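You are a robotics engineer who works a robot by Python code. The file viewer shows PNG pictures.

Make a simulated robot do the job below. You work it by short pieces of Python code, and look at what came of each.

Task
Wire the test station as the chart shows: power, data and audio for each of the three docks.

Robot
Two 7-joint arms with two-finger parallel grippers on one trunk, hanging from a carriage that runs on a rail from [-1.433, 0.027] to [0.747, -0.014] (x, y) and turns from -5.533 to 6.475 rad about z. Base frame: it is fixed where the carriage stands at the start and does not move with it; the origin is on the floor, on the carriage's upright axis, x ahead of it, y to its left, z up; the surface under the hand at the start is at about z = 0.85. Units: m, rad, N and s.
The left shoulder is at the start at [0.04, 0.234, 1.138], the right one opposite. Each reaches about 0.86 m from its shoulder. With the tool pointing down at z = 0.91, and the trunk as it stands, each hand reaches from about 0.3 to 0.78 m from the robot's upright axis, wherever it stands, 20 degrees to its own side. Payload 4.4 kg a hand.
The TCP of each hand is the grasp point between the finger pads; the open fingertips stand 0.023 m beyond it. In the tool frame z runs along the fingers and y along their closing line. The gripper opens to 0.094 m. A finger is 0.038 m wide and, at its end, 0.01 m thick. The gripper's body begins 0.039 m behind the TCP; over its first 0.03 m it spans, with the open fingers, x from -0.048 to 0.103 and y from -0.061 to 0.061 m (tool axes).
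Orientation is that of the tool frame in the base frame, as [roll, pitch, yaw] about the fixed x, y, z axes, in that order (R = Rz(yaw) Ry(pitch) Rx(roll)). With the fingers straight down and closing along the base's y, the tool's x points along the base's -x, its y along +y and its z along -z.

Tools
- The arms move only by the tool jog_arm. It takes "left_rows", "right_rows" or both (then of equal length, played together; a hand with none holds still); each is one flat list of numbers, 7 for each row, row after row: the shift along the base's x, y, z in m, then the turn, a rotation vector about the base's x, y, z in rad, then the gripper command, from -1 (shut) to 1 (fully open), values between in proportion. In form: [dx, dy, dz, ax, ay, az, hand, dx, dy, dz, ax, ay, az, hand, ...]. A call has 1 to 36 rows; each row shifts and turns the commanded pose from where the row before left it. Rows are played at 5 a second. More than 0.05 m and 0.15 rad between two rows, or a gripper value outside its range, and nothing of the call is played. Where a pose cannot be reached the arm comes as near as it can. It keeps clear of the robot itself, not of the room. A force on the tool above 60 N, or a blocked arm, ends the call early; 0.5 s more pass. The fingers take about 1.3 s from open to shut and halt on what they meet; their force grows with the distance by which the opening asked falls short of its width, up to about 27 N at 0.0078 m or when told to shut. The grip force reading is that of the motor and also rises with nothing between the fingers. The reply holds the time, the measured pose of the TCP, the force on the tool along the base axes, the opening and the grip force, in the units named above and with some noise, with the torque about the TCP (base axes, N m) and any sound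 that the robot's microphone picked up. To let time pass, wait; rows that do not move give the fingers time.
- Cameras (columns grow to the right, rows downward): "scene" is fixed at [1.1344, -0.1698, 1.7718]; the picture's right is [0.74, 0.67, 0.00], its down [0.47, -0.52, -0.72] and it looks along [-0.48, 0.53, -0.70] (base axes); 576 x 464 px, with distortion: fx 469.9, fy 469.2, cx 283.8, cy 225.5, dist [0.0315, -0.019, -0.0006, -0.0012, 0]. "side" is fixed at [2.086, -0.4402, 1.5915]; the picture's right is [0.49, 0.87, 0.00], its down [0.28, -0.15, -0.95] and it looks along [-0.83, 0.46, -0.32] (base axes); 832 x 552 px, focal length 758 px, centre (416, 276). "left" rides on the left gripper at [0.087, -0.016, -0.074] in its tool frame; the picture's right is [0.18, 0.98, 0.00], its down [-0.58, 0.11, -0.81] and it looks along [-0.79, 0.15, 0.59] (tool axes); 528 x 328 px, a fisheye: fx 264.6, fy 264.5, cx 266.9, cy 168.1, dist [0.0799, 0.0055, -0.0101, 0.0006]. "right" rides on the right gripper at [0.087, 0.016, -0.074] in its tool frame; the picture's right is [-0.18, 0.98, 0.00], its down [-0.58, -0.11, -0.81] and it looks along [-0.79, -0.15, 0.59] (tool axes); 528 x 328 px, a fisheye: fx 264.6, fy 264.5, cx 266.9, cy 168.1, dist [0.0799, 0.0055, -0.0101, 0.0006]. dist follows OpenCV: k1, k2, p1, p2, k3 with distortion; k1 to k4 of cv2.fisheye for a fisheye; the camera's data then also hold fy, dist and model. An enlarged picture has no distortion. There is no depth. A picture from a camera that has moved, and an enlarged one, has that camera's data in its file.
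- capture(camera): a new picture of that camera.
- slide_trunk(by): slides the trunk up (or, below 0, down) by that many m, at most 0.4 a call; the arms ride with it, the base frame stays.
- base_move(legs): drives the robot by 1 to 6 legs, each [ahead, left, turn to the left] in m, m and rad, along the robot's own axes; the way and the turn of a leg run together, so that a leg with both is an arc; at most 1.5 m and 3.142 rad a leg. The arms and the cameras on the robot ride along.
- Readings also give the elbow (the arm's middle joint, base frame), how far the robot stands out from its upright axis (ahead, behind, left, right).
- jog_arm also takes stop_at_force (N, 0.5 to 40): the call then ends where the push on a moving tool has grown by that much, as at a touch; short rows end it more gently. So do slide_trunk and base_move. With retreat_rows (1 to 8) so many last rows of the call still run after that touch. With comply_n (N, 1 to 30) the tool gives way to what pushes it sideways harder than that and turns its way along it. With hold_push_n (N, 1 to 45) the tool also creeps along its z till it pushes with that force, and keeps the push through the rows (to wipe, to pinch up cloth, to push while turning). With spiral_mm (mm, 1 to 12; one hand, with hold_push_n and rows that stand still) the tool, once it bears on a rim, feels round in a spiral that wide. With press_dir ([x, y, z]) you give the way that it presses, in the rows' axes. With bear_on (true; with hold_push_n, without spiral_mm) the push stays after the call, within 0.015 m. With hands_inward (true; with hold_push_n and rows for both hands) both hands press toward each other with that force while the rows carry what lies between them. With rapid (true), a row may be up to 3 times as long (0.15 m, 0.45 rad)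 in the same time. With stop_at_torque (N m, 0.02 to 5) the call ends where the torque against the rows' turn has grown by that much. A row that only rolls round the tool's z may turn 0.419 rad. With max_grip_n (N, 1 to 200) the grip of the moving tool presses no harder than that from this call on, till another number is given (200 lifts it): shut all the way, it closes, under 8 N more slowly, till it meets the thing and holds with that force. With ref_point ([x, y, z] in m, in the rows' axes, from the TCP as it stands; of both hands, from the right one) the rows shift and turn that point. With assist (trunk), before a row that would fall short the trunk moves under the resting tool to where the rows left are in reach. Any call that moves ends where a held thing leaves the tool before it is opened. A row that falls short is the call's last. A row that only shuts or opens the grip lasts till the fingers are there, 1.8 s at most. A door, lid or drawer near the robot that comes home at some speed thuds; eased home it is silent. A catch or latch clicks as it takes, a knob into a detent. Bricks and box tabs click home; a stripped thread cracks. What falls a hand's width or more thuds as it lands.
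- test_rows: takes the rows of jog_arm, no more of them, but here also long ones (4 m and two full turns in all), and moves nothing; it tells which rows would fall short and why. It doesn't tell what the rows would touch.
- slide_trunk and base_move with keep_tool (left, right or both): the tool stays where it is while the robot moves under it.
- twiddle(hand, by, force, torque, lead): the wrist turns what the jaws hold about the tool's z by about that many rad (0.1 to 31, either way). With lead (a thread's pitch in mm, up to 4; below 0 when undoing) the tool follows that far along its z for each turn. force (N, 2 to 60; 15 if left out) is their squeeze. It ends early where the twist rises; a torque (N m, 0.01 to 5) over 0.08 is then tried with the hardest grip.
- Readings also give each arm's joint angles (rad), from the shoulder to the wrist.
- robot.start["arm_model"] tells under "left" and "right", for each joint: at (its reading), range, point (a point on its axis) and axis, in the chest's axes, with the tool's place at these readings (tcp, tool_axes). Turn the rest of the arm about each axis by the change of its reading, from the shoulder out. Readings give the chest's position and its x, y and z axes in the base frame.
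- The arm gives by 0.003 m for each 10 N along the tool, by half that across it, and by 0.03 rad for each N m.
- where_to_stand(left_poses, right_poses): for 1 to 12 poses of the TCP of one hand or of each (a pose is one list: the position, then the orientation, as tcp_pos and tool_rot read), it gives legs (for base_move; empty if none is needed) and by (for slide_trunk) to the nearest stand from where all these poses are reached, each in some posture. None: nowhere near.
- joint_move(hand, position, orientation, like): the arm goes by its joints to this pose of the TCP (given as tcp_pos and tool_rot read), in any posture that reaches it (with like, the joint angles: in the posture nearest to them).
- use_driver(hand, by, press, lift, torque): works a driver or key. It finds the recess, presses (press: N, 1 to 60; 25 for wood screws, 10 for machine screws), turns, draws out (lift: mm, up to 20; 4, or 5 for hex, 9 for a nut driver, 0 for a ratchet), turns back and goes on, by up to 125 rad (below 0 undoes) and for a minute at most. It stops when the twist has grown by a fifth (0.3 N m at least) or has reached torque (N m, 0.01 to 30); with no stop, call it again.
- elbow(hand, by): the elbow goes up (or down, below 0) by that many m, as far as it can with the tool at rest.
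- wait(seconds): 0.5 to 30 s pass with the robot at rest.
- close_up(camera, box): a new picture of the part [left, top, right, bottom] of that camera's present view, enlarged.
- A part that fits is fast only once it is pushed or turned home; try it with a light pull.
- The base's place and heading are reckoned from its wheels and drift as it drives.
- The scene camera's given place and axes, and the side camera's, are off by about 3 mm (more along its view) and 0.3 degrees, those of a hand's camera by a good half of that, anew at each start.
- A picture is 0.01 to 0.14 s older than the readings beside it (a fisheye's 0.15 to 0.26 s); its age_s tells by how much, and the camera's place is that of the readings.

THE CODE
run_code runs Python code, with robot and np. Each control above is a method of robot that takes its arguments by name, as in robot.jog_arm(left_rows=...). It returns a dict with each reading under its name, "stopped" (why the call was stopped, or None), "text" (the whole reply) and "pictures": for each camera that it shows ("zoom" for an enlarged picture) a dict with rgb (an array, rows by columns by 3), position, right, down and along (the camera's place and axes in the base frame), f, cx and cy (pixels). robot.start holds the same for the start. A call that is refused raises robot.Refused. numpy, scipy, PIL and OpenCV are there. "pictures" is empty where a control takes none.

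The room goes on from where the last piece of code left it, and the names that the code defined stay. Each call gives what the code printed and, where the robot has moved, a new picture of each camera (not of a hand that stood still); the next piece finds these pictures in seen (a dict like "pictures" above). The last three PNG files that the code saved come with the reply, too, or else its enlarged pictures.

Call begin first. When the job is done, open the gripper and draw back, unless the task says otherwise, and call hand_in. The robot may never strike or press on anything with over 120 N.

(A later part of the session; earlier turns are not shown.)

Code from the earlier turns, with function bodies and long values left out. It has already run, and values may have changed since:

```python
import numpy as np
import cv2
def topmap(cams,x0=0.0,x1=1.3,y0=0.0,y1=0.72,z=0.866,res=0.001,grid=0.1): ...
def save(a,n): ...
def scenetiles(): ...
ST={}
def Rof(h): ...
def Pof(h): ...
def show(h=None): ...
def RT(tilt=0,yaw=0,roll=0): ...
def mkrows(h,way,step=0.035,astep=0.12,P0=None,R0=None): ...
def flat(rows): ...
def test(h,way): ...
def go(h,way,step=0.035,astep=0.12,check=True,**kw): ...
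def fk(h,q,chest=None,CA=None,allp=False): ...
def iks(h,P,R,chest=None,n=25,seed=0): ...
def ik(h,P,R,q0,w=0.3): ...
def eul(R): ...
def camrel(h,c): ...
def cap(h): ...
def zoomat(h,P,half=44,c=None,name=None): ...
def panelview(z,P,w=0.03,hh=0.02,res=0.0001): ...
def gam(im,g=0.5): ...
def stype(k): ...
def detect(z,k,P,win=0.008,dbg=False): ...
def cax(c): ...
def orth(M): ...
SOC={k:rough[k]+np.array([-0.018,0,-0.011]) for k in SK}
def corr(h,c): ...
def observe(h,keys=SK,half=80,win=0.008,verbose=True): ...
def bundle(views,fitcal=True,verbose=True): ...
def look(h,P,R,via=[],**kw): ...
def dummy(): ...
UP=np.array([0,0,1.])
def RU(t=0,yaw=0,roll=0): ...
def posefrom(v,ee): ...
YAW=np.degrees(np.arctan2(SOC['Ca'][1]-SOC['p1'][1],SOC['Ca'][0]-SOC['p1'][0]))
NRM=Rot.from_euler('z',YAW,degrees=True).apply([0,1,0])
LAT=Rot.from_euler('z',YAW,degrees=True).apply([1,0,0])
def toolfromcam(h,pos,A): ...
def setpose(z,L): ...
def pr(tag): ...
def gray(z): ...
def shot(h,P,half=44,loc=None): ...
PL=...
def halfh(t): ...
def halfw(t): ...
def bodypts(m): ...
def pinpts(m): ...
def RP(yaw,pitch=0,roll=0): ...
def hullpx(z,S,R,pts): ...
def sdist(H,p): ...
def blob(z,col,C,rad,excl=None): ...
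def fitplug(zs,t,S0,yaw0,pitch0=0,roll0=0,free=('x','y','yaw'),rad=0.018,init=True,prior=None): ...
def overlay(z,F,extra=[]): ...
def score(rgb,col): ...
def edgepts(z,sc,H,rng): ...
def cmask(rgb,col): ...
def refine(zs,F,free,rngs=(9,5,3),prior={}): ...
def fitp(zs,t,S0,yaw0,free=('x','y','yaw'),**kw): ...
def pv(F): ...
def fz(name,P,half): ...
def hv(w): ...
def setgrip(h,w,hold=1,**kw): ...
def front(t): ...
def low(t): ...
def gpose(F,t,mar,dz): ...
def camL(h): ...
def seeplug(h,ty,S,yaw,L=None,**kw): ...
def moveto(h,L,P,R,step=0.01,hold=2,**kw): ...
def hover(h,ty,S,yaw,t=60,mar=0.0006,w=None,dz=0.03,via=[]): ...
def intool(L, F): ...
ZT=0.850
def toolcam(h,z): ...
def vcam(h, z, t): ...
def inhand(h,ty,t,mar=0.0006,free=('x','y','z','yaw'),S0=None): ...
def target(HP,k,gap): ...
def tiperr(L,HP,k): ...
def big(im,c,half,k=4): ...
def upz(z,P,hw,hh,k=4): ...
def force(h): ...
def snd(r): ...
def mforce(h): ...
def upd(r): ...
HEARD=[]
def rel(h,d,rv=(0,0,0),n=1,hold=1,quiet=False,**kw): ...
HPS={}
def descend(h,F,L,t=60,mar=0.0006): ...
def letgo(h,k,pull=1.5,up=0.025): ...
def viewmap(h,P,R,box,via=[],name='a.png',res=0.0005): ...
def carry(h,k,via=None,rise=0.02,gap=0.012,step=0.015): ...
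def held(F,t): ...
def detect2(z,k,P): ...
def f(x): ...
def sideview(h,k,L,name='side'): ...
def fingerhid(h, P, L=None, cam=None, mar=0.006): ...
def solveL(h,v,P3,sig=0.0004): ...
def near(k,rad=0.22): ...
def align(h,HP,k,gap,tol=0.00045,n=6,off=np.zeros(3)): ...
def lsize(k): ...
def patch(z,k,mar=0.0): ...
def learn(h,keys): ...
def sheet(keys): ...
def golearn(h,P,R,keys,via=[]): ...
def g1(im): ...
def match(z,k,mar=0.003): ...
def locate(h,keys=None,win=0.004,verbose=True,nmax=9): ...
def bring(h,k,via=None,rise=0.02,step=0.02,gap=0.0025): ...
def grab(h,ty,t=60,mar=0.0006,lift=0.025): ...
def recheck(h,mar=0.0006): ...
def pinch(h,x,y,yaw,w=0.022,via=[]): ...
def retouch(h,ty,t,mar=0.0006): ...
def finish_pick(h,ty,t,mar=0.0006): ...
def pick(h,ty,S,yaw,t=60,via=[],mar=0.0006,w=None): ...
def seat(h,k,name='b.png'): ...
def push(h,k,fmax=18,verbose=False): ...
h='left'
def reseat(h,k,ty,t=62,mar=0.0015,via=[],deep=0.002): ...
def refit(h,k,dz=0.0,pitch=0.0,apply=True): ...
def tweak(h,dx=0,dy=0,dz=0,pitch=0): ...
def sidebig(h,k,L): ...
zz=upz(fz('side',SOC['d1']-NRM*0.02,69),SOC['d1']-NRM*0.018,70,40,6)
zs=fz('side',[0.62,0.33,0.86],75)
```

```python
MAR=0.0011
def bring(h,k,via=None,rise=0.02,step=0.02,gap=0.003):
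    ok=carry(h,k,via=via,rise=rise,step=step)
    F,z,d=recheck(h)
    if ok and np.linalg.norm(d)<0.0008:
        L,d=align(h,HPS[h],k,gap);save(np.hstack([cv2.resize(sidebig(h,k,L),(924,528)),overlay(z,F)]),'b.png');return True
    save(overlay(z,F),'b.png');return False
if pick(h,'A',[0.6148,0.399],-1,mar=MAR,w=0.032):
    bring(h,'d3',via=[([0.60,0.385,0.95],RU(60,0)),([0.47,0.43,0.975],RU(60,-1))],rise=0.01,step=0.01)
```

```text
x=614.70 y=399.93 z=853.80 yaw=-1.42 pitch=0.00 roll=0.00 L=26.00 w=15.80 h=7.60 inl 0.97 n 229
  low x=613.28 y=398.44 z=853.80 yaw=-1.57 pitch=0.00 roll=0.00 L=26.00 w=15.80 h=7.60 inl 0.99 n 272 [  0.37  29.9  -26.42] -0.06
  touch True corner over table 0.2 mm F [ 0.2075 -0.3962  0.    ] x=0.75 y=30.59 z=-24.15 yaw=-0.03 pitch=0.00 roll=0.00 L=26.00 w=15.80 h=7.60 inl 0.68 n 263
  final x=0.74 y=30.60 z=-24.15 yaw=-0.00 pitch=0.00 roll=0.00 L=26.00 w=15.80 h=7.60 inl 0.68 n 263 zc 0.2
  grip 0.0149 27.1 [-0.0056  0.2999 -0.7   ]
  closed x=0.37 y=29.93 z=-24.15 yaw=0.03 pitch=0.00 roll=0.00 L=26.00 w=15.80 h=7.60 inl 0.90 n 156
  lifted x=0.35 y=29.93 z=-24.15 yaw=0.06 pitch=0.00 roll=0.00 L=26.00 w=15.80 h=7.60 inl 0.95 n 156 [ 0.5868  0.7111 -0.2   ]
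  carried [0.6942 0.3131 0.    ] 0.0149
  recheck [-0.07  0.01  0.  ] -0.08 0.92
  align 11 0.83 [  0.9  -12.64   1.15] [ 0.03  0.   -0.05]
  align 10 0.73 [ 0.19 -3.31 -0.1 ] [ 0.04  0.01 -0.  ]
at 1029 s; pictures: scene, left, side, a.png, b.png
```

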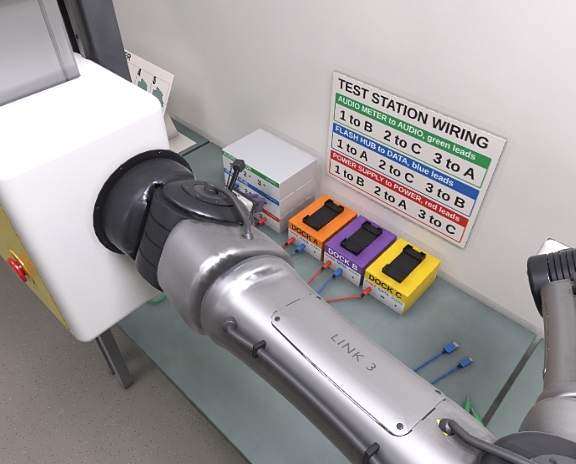

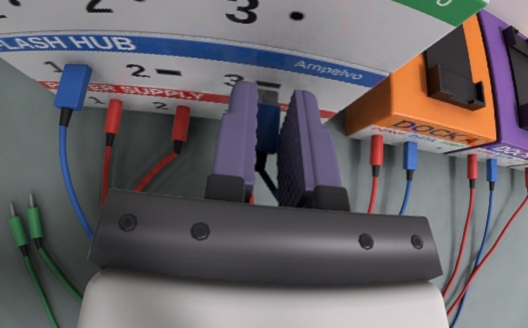

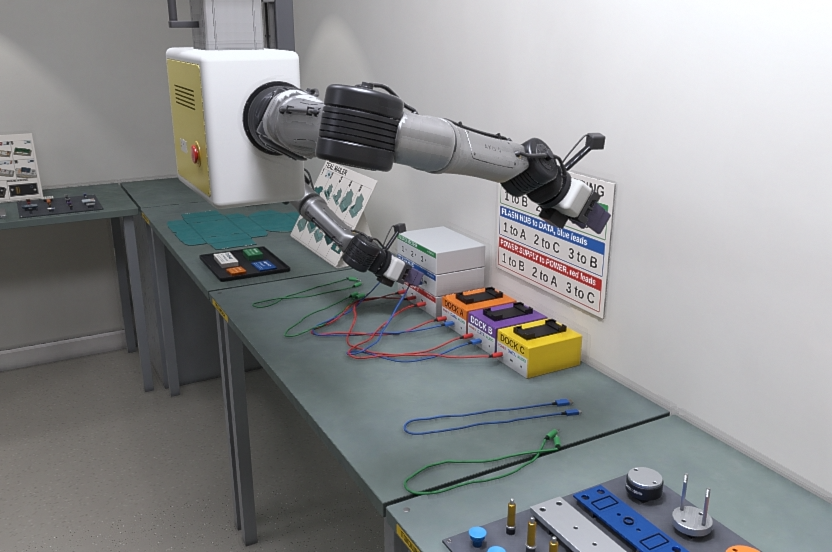

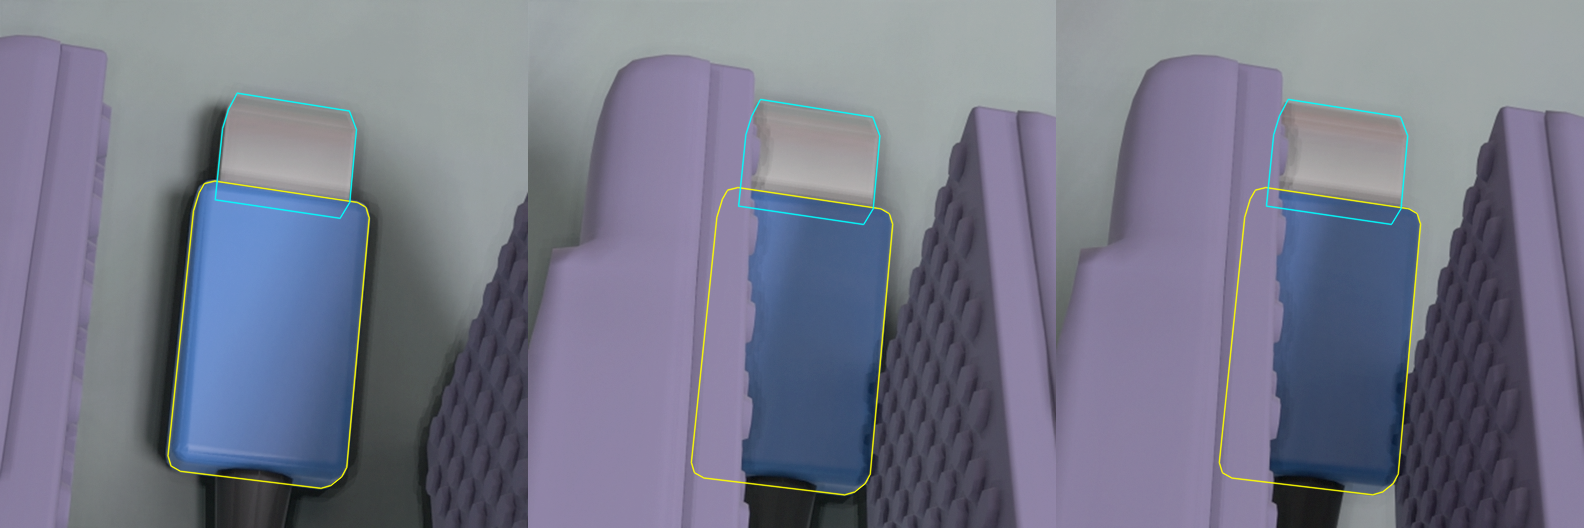

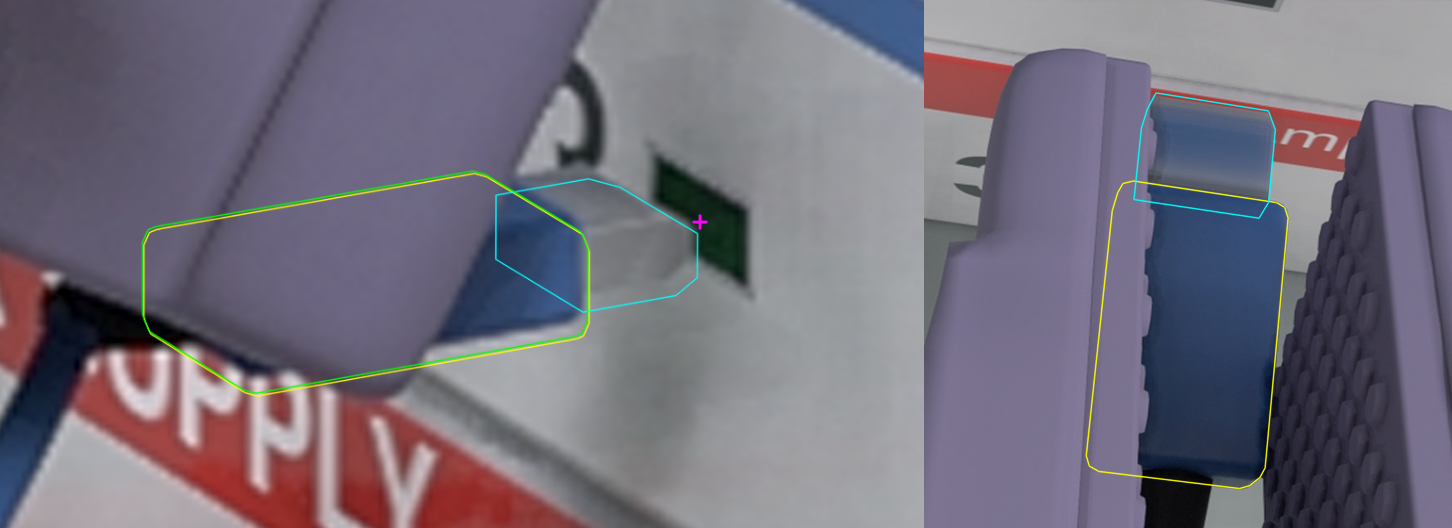

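```python
tweak(h,-0.0001,-0.00035,0.0010,0)
L,d=align(h,HPS[h],'d3',0.003);save(sidebig(h,'d3',L),'a.png')
def push(h,k,fmax=18,verbose=False):
    HP=HPS[h];n0=len(HEARD);pin=HP['m']['pin'];c=np.zeros(3);prev=-1
    for i in range(36):
        r=rel(h,NRM*0.0016+c,n=3,hold=3,stop_at_force=12);f=mforce(h)
        c=LAT*np.clip(f[0]/9000,-.0004,.0004)*(abs(f[0])>1.5)+UP*np.clip(f[2]/9000,-.0004,.0004)*(abs(f[2])>1.5)
        if f[1]<-2.0 or len(HEARD)>n0:
            L=locate(h,verbose=False,nmax=6);d,ang,S,Rp=tiperr(L,HP,k);print('  push',i,np.round(f,1),np.round(d*1000,2),L['n'])
            if L['n']>=3:
                if abs(d[2])>0.0007: c=c-UP*(c@UP)+UP*np.clip(-0.7*d[2],-.001,.001)
                if abs(d[0])>0.0007: c=c-LAT*(c@LAT)+LAT*np.clip(-0.7*d[0],-.001,.001)
            if d[1]<0.0018 and f[1]<-8: print('  BLOCKED at the mouth');return False
            if f[1]<-12.5 and d[1]>pin+0.0003 and d[1]-prev<0.0004: return True
            if f[1]<-15 and len(HEARD)>n0 and d[1]>pin-0.001 and d[1]-prev<0.00015: return True
            if f[1]<-fmax: print('  force limit');return False
            prev=d[1]
        elif verbose: print('  push',i,np.round(f,1))
    return False
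seat(h,'d3')
```

```text
align 10 0.73 [ 0.09 -3.66  0.9 ] [ 0.04  0.01 -0.  ]
  align 10 0.72 [-0.16 -3.7   0.59] [0.07 0.03 0.01]
  align 10 0.65 [-0.66 -3.05  0.49] [0.06 0.03 0.01]
  align 10 0.78 [-0.1  -3.76  0.52] [0.06 0.03 0.02]
  push 4 [ 0.8 -3.6  1.5] [-0.34  2.18 -0.07] 8
  push 5 [-0.4 -4.7  1.5] [-0.28  2.64 -0.05] 8
  push 6 [-0.2 -5.8  0.3] [-0.12  3.27 -0.06] 8
  push 7 [ 0.1 -7.8  0.9] [-0.1   3.81 -0.06] 9
  push 8 [ -0.3 -10.    1.6] [-0.03  4.46 -0.05] 9
  push 9 [  0.1 -10.1   2.3] [-0.03  4.59 -0.06] 9
  push 10 [ -0.6 -11.8   2.6] [-0.03  5.17 -0.1 ] 9
   >> ['heard: snap'] t 1048.6
  push 11 [-0.3 -8.8  0.6] [ 0.2   8.49 -0.04] 9
  push 12 [-0.3 -9.5  0. ] [ 0.22  9.22 -0.03] 9
  push 13 [  0.  -14.    4.2] [ 0.23  9.32 -0.07] 9
  pull [ 1.8772  1.7655 -4.44  ]
  seated d3 12 x=452.52 y=510.68 z=935.72 yaw=-1.23 pitch=0.00 roll=0.00 L=26.00 w=15.80 h=7.60 inl 0.93 n 217 [0.08 0.29 0.  ]
at 1059 s; pictures: scene, left, side, a.png, b.png
```

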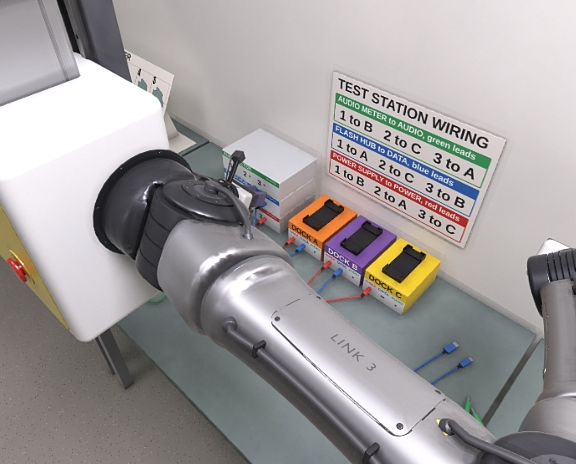

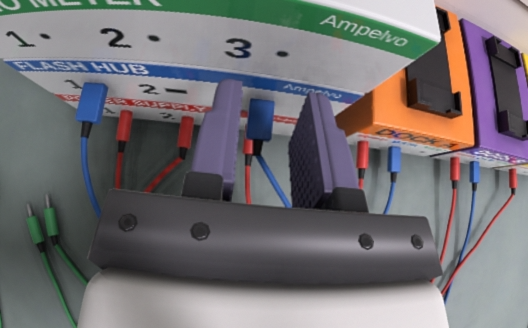

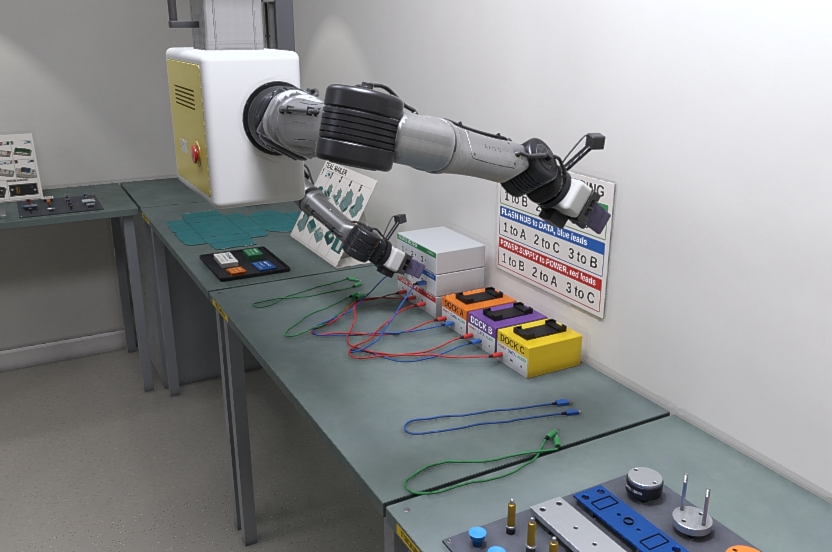

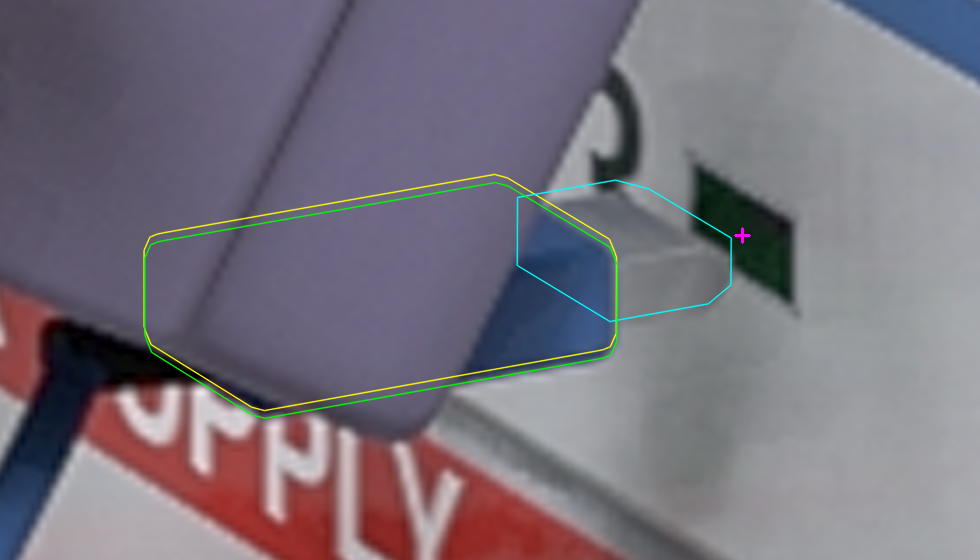

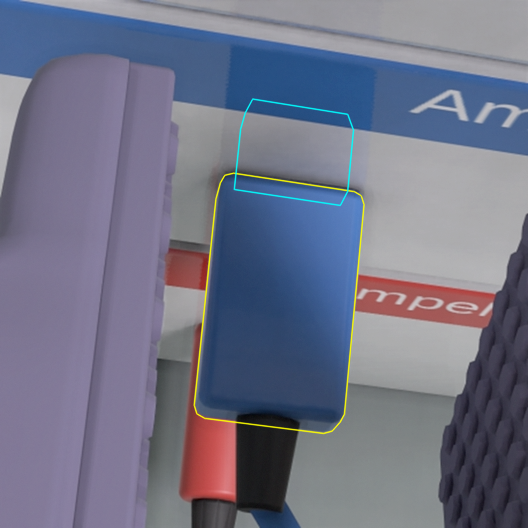

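```python
print(Pof('left'),Pof('right'))
```

```text
[0.4509 0.469  0.9854] [1.1496 0.4189 1.281 ]
at 1059 s; pictures: none, as the robot has not moved
```

```python
go('left',[(Pof('left')+[0,-0.04,0.04],None)])
im=viewmap('left',np.array([0.25,0.36,1.03]),RU(30),(0.05,0.50,0.10,0.55),via=[([0.35,0.40,1.05],RU(45))])
```

```text
at 1062 s; pictures: scene, left, side, a.png
```

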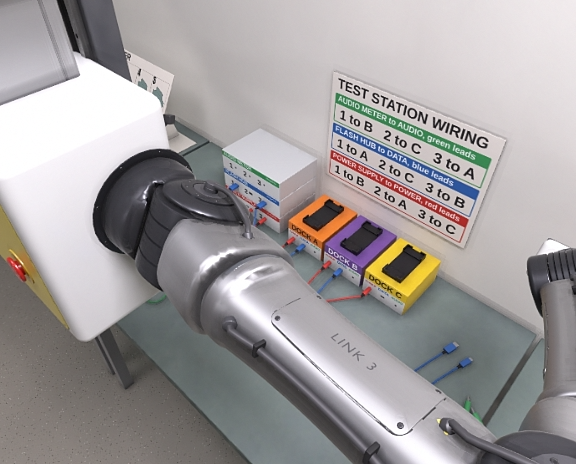

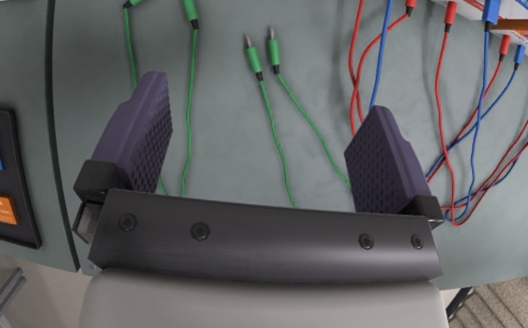

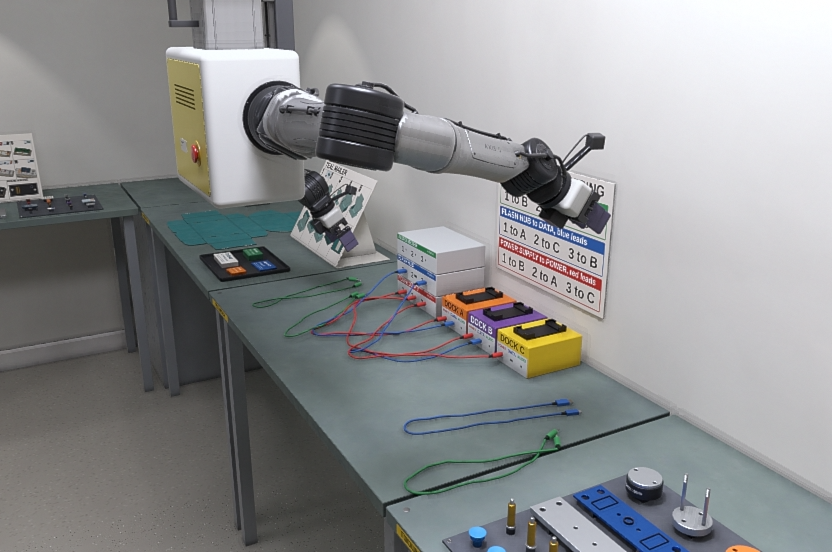

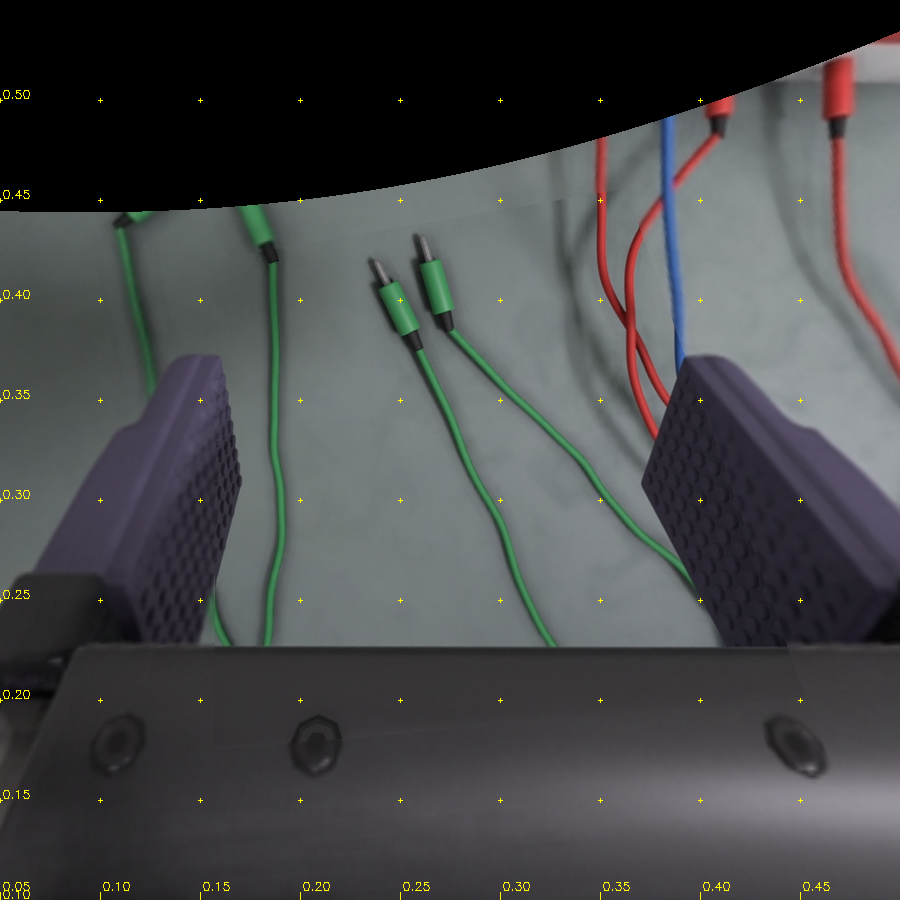

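```python
try:
    im=viewmap('left',np.array([0.30,0.25,0.99]),RU(20),(0.08,0.56,0.06,0.40),name='b.png')
except Exception as e: print(e)
save(fz('side',np.array([0.38,0.28,0.86]),90)['rgb'],'c.png')
```

```text
at 1064 s; pictures: scene, left, side, b.png, c.png
```

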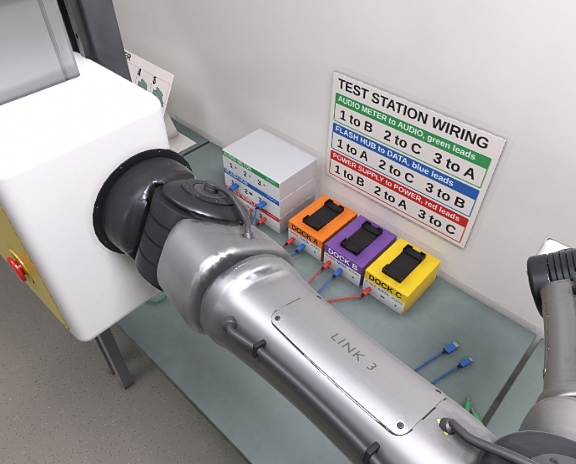

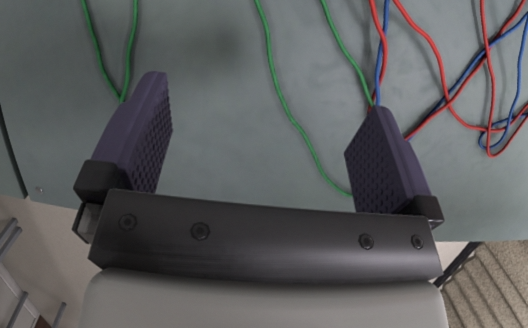

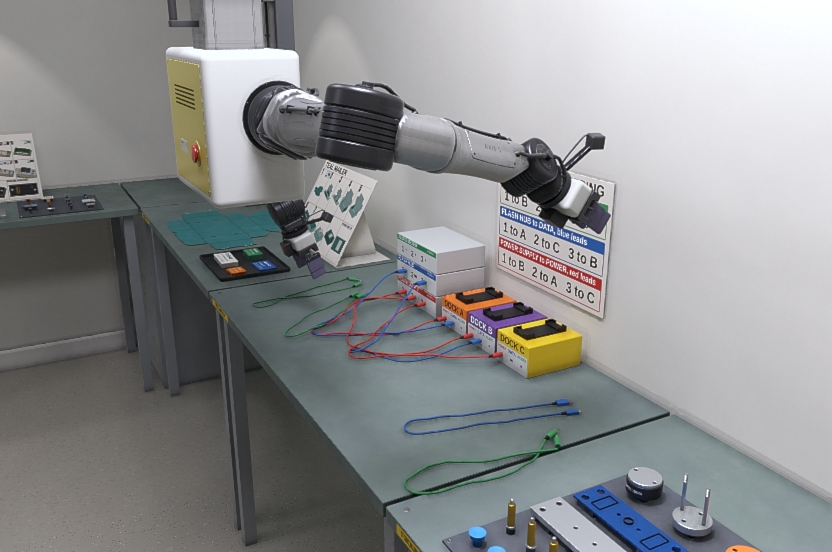

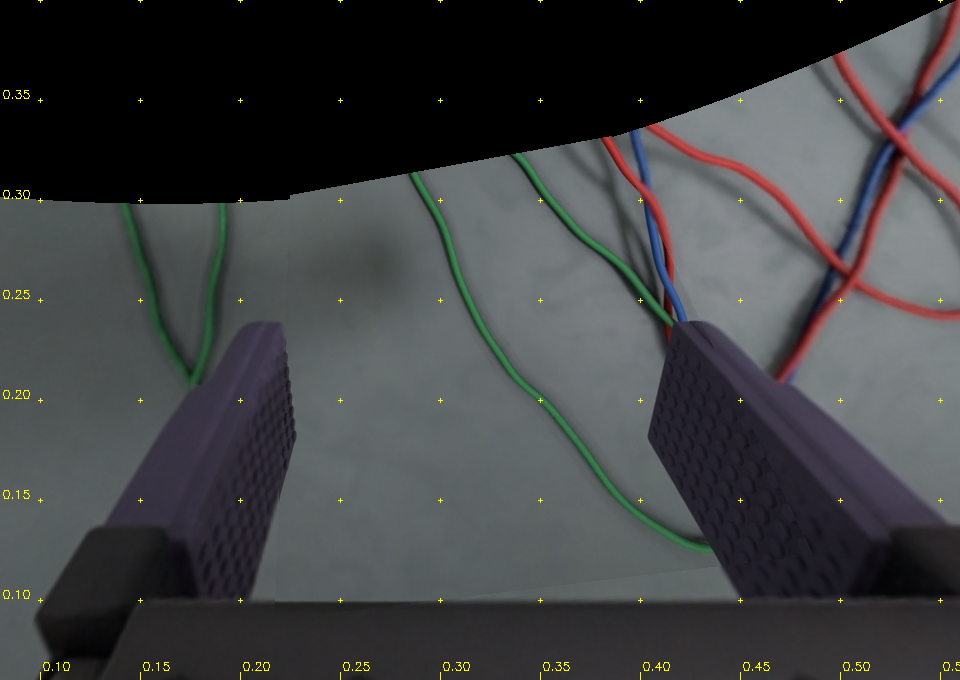

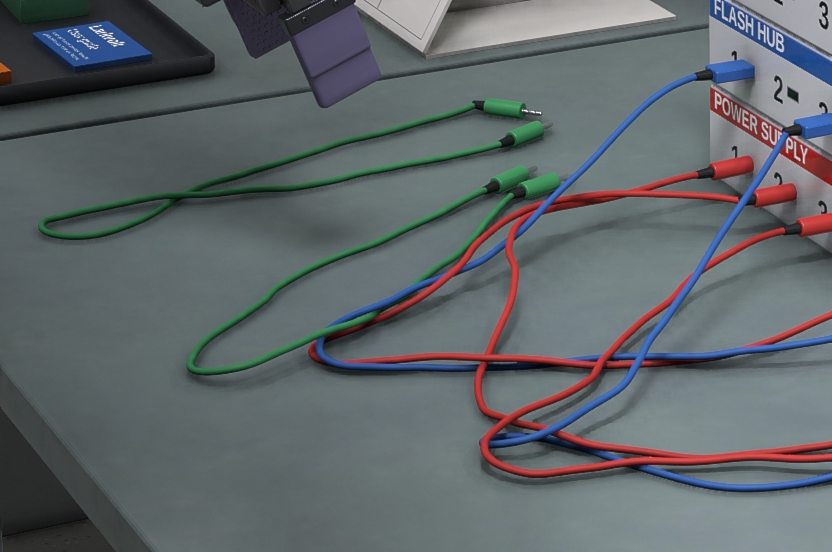

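```python
go('left',[([0.22,0.38,1.08],RU(45))])
h='right'
im=viewmap(h,np.array([0.88,0.36,1.05]),RU(30),(0.60,1.20,0.12,0.56),via=[([1.05,0.42,1.1],RU(55))],res=0.0006)
im=viewmap(h,np.array([0.95,0.27,1.02]),RU(20),(0.60,1.20,0.06,0.45),name='b.png',res=0.0006)
```

```text
at 1072 s; pictures: scene, right, left, side, a.png, b.png
```

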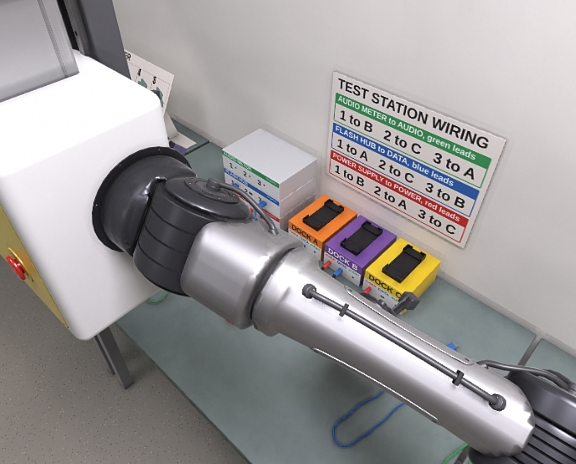

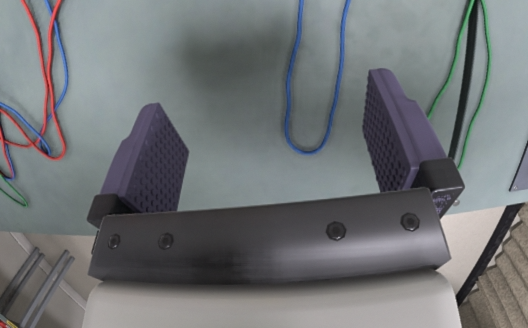

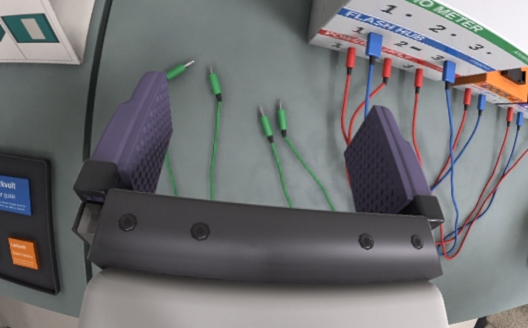

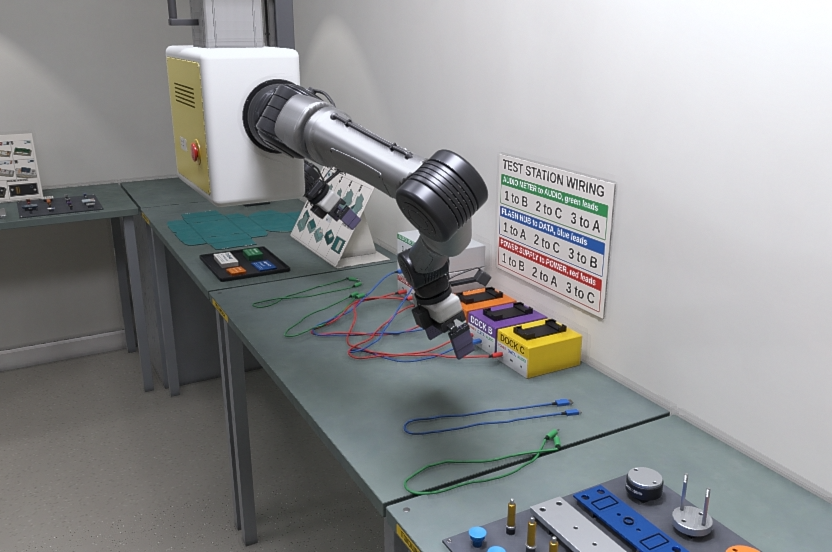

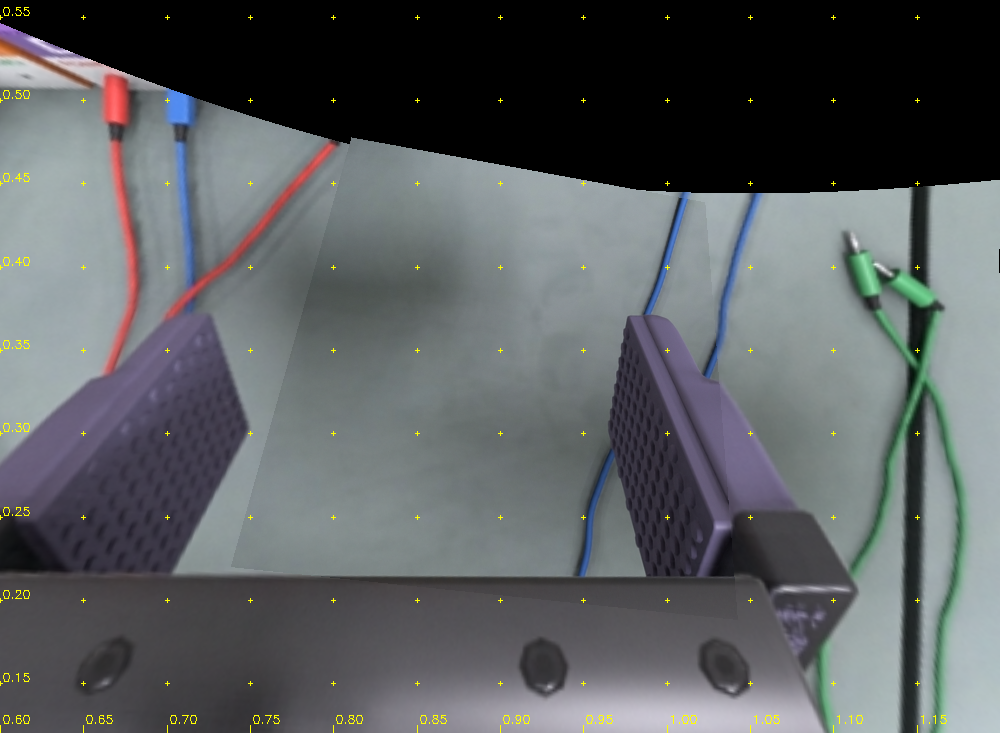

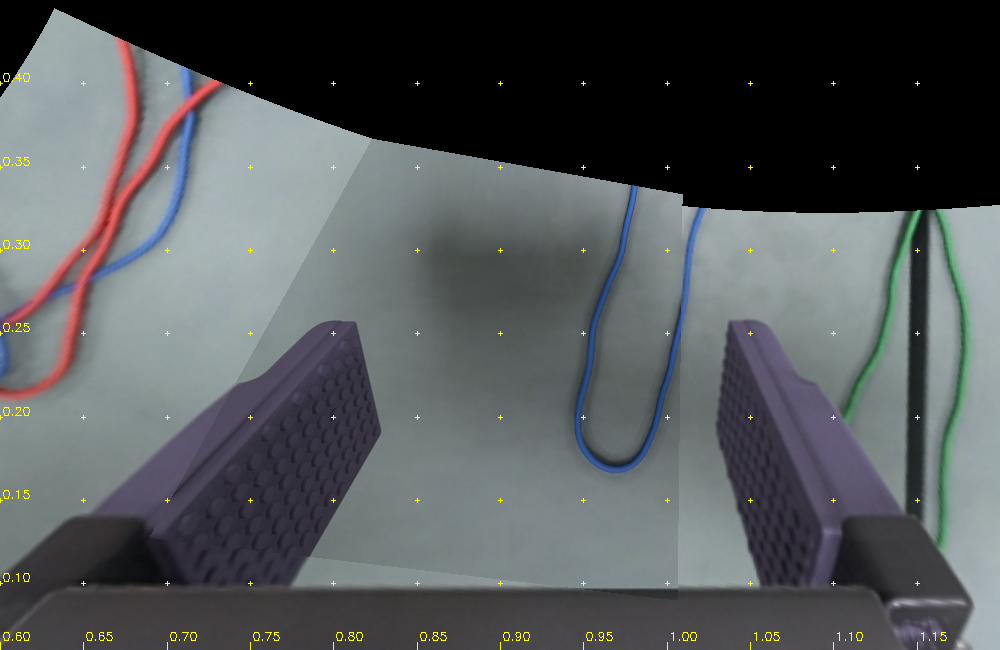

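```python
F=dict(S=np.array([0.795,0.385,ZT+halfh('A')]),yaw=0)
P,R=gpose(F,60,0.001,0.0)
print(P)
print(test('left',[([0.4,0.38,1.08],RU(55)),([0.7,0.36,1.0],RU(60)),(P,R)]))
print(test('right',[([0.9,0.38,0.95],RU(55)),(P,R)]))
print(MAR)
ok=pick('right','A',[1.034,0.509],-16,t=60,via=[([1.0,0.42,1.0],RU(55,-10))],mar=MAR);print(ok)
```

```text
[0.795  0.3546 0.878 ]
left hand would fall short: row 9 (row 9: the arm would meet the robot's body; short by 0.025 m and 0.0 rad; the last pose is in reach with the trunk moved by -0.05 m; with assist the robot looks for a place from which the rows are in reach)
every row is in reach
0.0011
x=1033.53 y=510.31 z=853.80 yaw=-16.14 pitch=0.00 roll=0.00 L=26.00 w=15.80 h=7.60 inl 0.68 n 231
  low x=1034.06 y=508.84 z=853.80 yaw=-16.16 pitch=0.00 roll=0.00 L=26.00 w=15.80 h=7.60 inl 0.99 n 275 [  0.04  29.27 -27.35] -0.25
  low x=1033.13 y=509.17 z=853.80 yaw=-16.22 pitch=0.00 roll=0.00 L=26.00 w=15.80 h=7.60 inl 0.98 n 276 [ -0.3   29.68 -26.88] 0.24
  low x=1033.66 y=509.85 z=853.80 yaw=-16.11 pitch=0.00 roll=0.00 L=26.00 w=15.80 h=7.60 inl 1.00 n 275 [ -0.78  30.92 -27.34] 0.27
  touch True corner over table -0.1 mm F [ 0.613  -0.6886 -0.4   ] x=0.14 y=31.41 z=-24.15 yaw=0.30 pitch=0.00 roll=0.00 L=26.00 w=15.80 h=7.60 inl 1.00 n 279
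  final x=0.14 y=31.41 z=-24.15 yaw=0.30 pitch=0.00 roll=0.00 L=26.00 w=15.80 h=7.60 inl 1.00 n 279 zc -0.1
  grip 0.0148 26.9 [-0.1981 -0.1037  0.2   ]
  closed x=-0.13 y=30.40 z=-24.15 yaw=-0.13 pitch=0.00 roll=0.00 L=26.00 w=15.80 h=7.60 inl 0.94 n 139
  lifted x=-0.11 y=30.39 z=-24.15 yaw=-0.24 pitch=0.00 roll=0.00 L=26.00 w=15.80 h=7.60 inl 0.96 n 140 [0.0793 1.1017 0.1   ]
True
at 1084 s; pictures: scene, right, side, a.png
```

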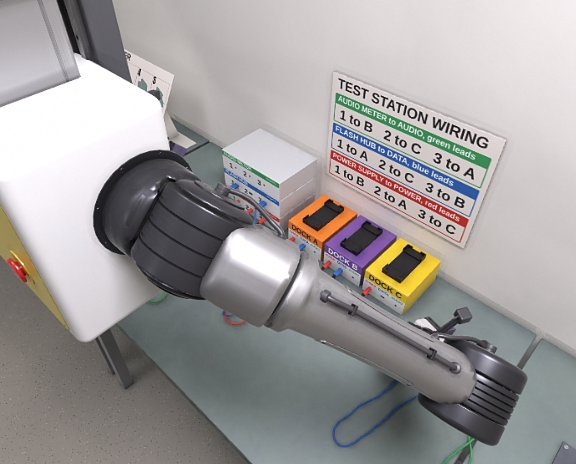

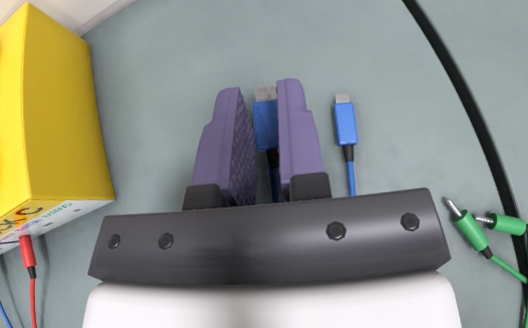

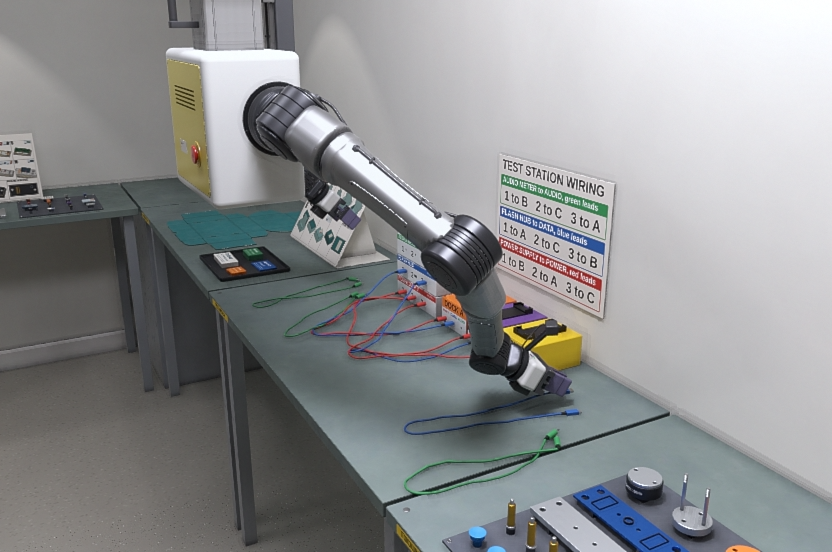

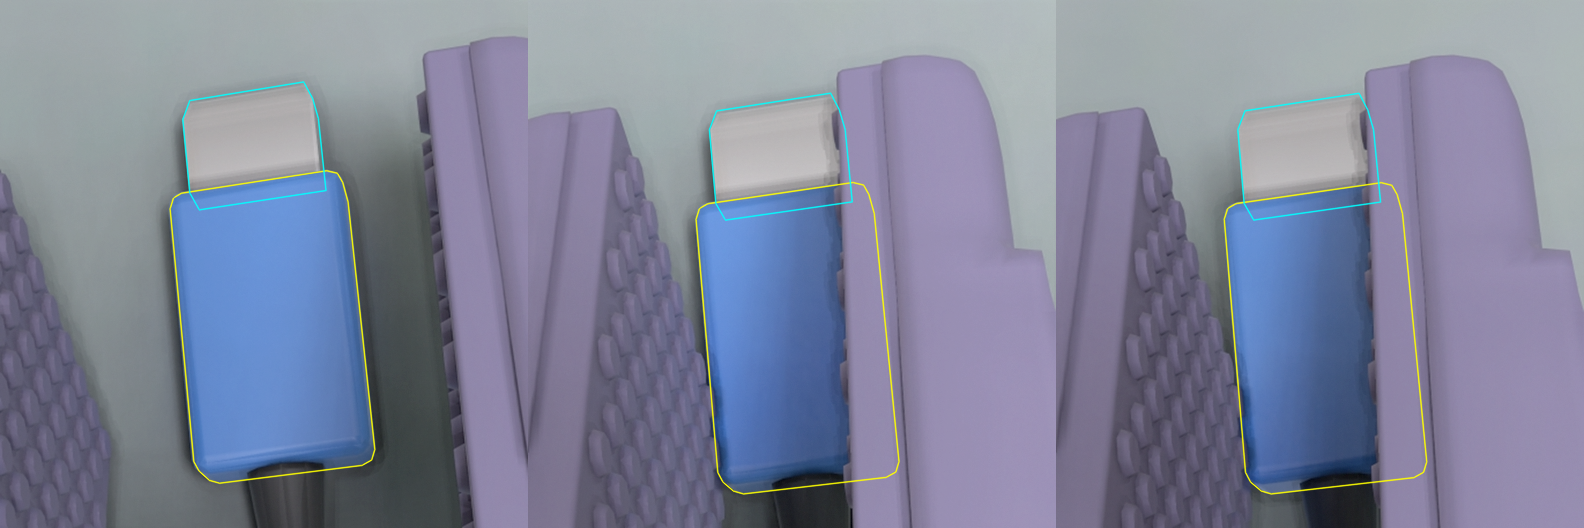

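```python
for S,yaw in [((0.795,0.385),0),((0.78,0.385),-15),((0.77,0.37),-20)]:
    F=dict(S=np.array([S[0],S[1],ZT+halfh('A')]),yaw=yaw);P,R=gpose(F,60,0.001,0.0)
    print(S,test('left',[([0.4,0.42,1.03],RU(55)),([0.62,0.40,0.95],RU(60,yaw)),(P+[0,0,0.06],R),(P,R)]))
print(robot.start['arm_model'].keys(), ST['left_elbow'] if 'left_elbow' in ST else ST.keys())
```

```text
(0.795, 0.385) left hand would fall short: row 10 (row 10: the arm would meet the robot's body; short by 0.031 m and 0.0 rad; the last pose is in reach with the trunk moved by -0.05 m; with assist the robot looks for a place from which the rows are in reach)
(0.78, 0.385) every row is in reach
(0.77, 0.37) every row is in reach
dict_keys(['left', 'right']) [-0.0004, 0.0994, 1.3653]
at 1084 s; pictures: scene, side
```

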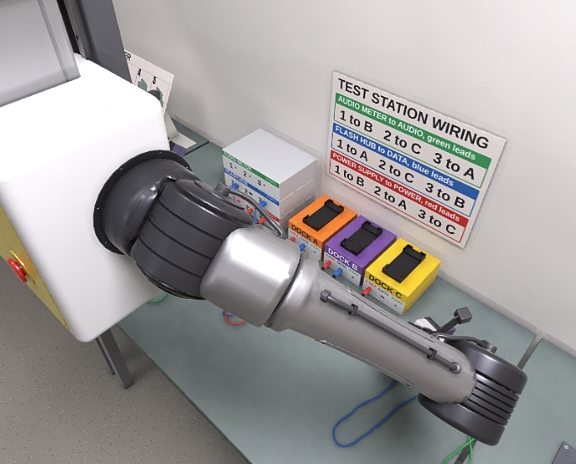

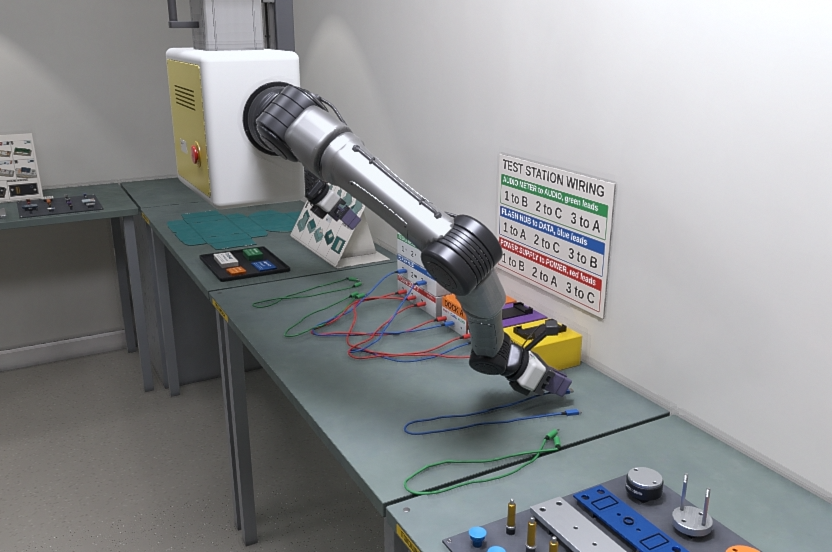

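```python
F=dict(S=np.array([0.775,0.385,ZT+halfh('A')]),yaw=-14);P,R=gpose(F,60,0.001,0.0)
go(h,[([1.0,0.42,0.93],R),([0.85,0.38,0.93],R),([0.70,0.36,0.93],R),(P+[0,0,0.025],R),(P+[0,0,0.006],R)],step=0.02,stop_at_force=6)
r=rel(h,[0,0,-0.009],n=12,hold=0,stop_at_force=3,quiet=True);print(r['stopped'],Pof(h))
setgrip(h,0.032,hold=1);upd(robot.wait(seconds=0.5));rel(h,[0,0,0.03],n=4,hold=2)
F,z,L=seeplug(h,'A',[0.775,0.385],-14);print(pv(F));save(overlay(z,F),'b.png')
im=viewmap(h,np.array([0.93,0.41,1.03]),RU(40),(0.70,1.20,0.2,0.58),via=[(Pof(h)+[0,0,0.06],None)],res=0.0006)
```

```text
stopped in row 9 (right hand): the force on the tool changed by as much as was asked; the commanded pose now lies on the row's line, as far along as the tool got [0.768  0.3545 0.8779]
x=775.01 y=384.58 z=853.80 yaw=-14.98 pitch=0.00 roll=0.00 L=26.00 w=15.80 h=7.60 inl 0.77 n 232
at 1111 s; pictures: scene, right, side, b.png, a.png
```

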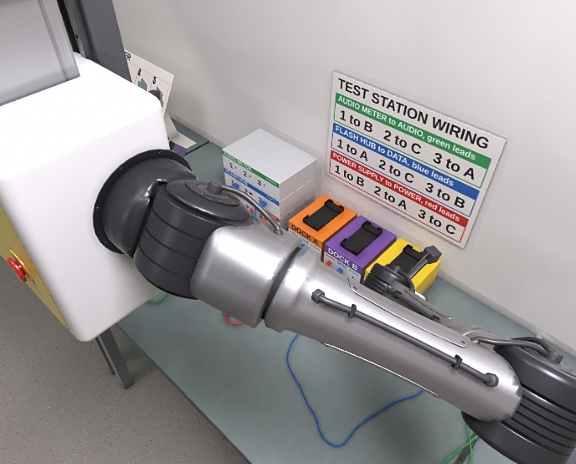

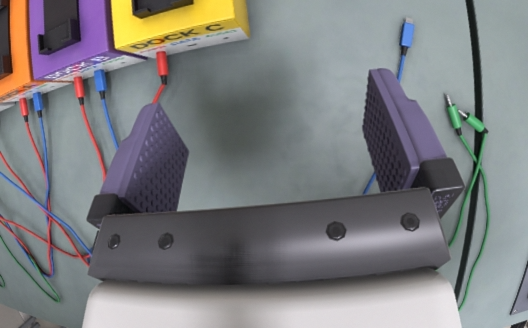

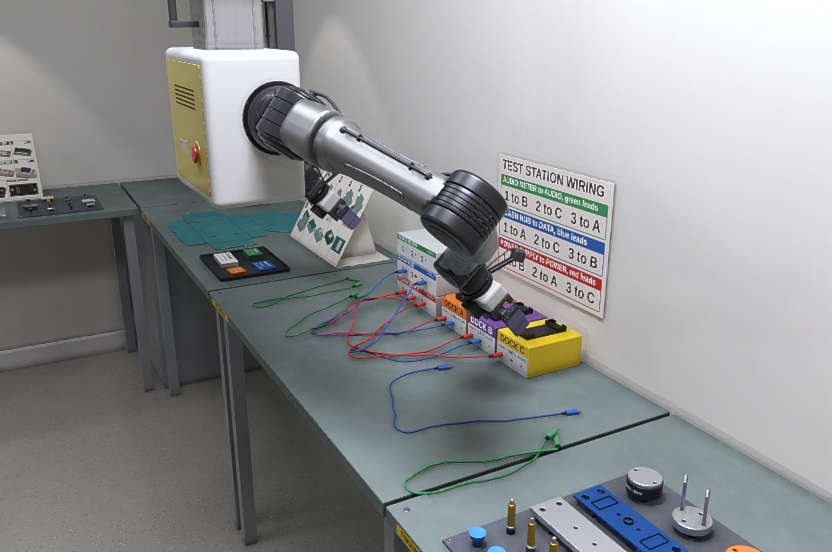

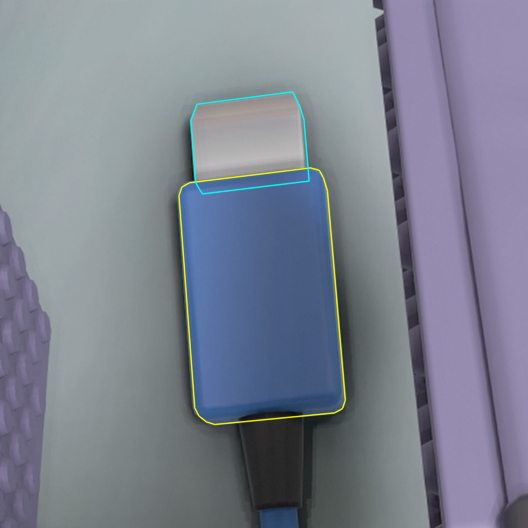

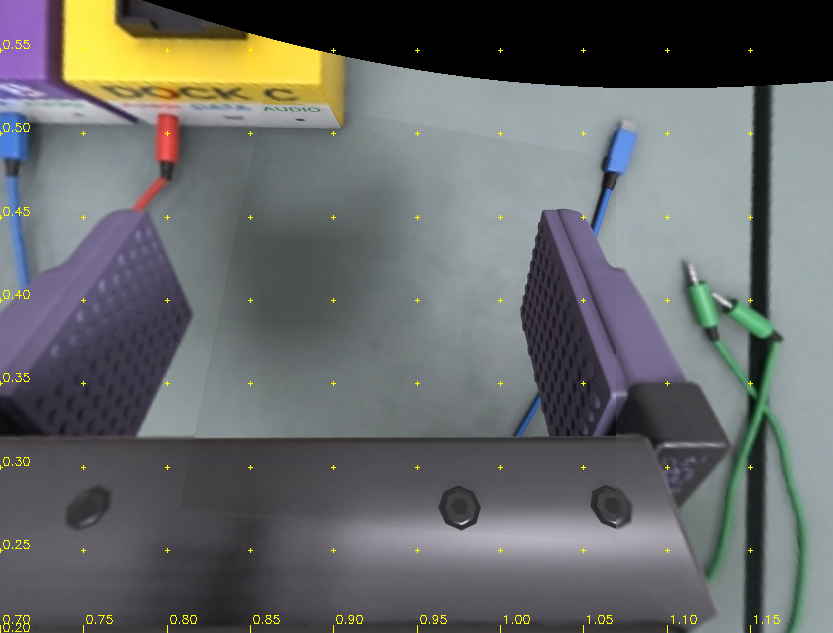

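```python
ok=pick('right','C',[1.0755,0.4997],-18,t=60,via=[([1.03,0.43,1.0],RU(55,-10))],mar=MAR);print(ok)
if ok: print(bring(h,'Cd',via=[([1.02,0.43,0.92],RU(60,-10)),([0.90,0.43,0.92],RU(60,0))]))
```

```text
x=1075.61 y=499.98 z=853.80 yaw=-17.80 pitch=0.00 roll=0.00 L=26.00 w=11.90 h=7.60 inl 0.98 n 207
  low x=1075.04 y=499.46 z=853.80 yaw=-17.68 pitch=0.00 roll=0.00 L=26.00 w=11.90 h=7.60 inl 0.99 n 246 [  1.2   30.11 -26.83] -0.01
  low x=1074.56 y=499.62 z=853.80 yaw=-17.70 pitch=0.00 roll=0.00 L=26.00 w=11.90 h=7.60 inl 0.95 n 249 [  0.34  30.95 -25.86] -0.0
  touch True corner over table -0.5 mm F [ 0.3018 -0.0944  0.    ] x=-0.47 y=31.12 z=-24.15 yaw=-0.01 pitch=0.00 roll=0.00 L=26.00 w=11.90 h=7.60 inl 0.99 n 250
  final x=-0.47 y=31.12 z=-24.15 yaw=-0.00 pitch=0.00 roll=0.00 L=26.00 w=11.90 h=7.60 inl 0.98 n 250 zc -0.5
  grip 0.0109 27.0 [0.2906 0.5055 1.    ]
  closed x=-0.22 y=31.44 z=-24.15 yaw=0.09 pitch=0.00 roll=0.00 L=26.00 w=11.90 h=7.60 inl 0.92 n 119
  lifted x=-0.23 y=31.43 z=-24.15 yaw=0.24 pitch=0.00 roll=0.00 L=26.00 w=11.90 h=7.60 inl 0.92 n 121 [-0.5943 -0.3112 -0.3   ]
True
  carried [-0.513   0.6905 -0.5   ] 0.0109
  recheck [ 0.04 -0.01  0.  ] 0.18 0.96
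  align 12 0.44 [ -0.36 -10.75  -0.42] [ 0.03 -0.19 -0.01]
  align 7 0.53 [ 0.29 -3.83  0.43] [ 0.15 -0.15  0.03]
True
at 1134 s; pictures: scene, right, side, a.png, b.png
```

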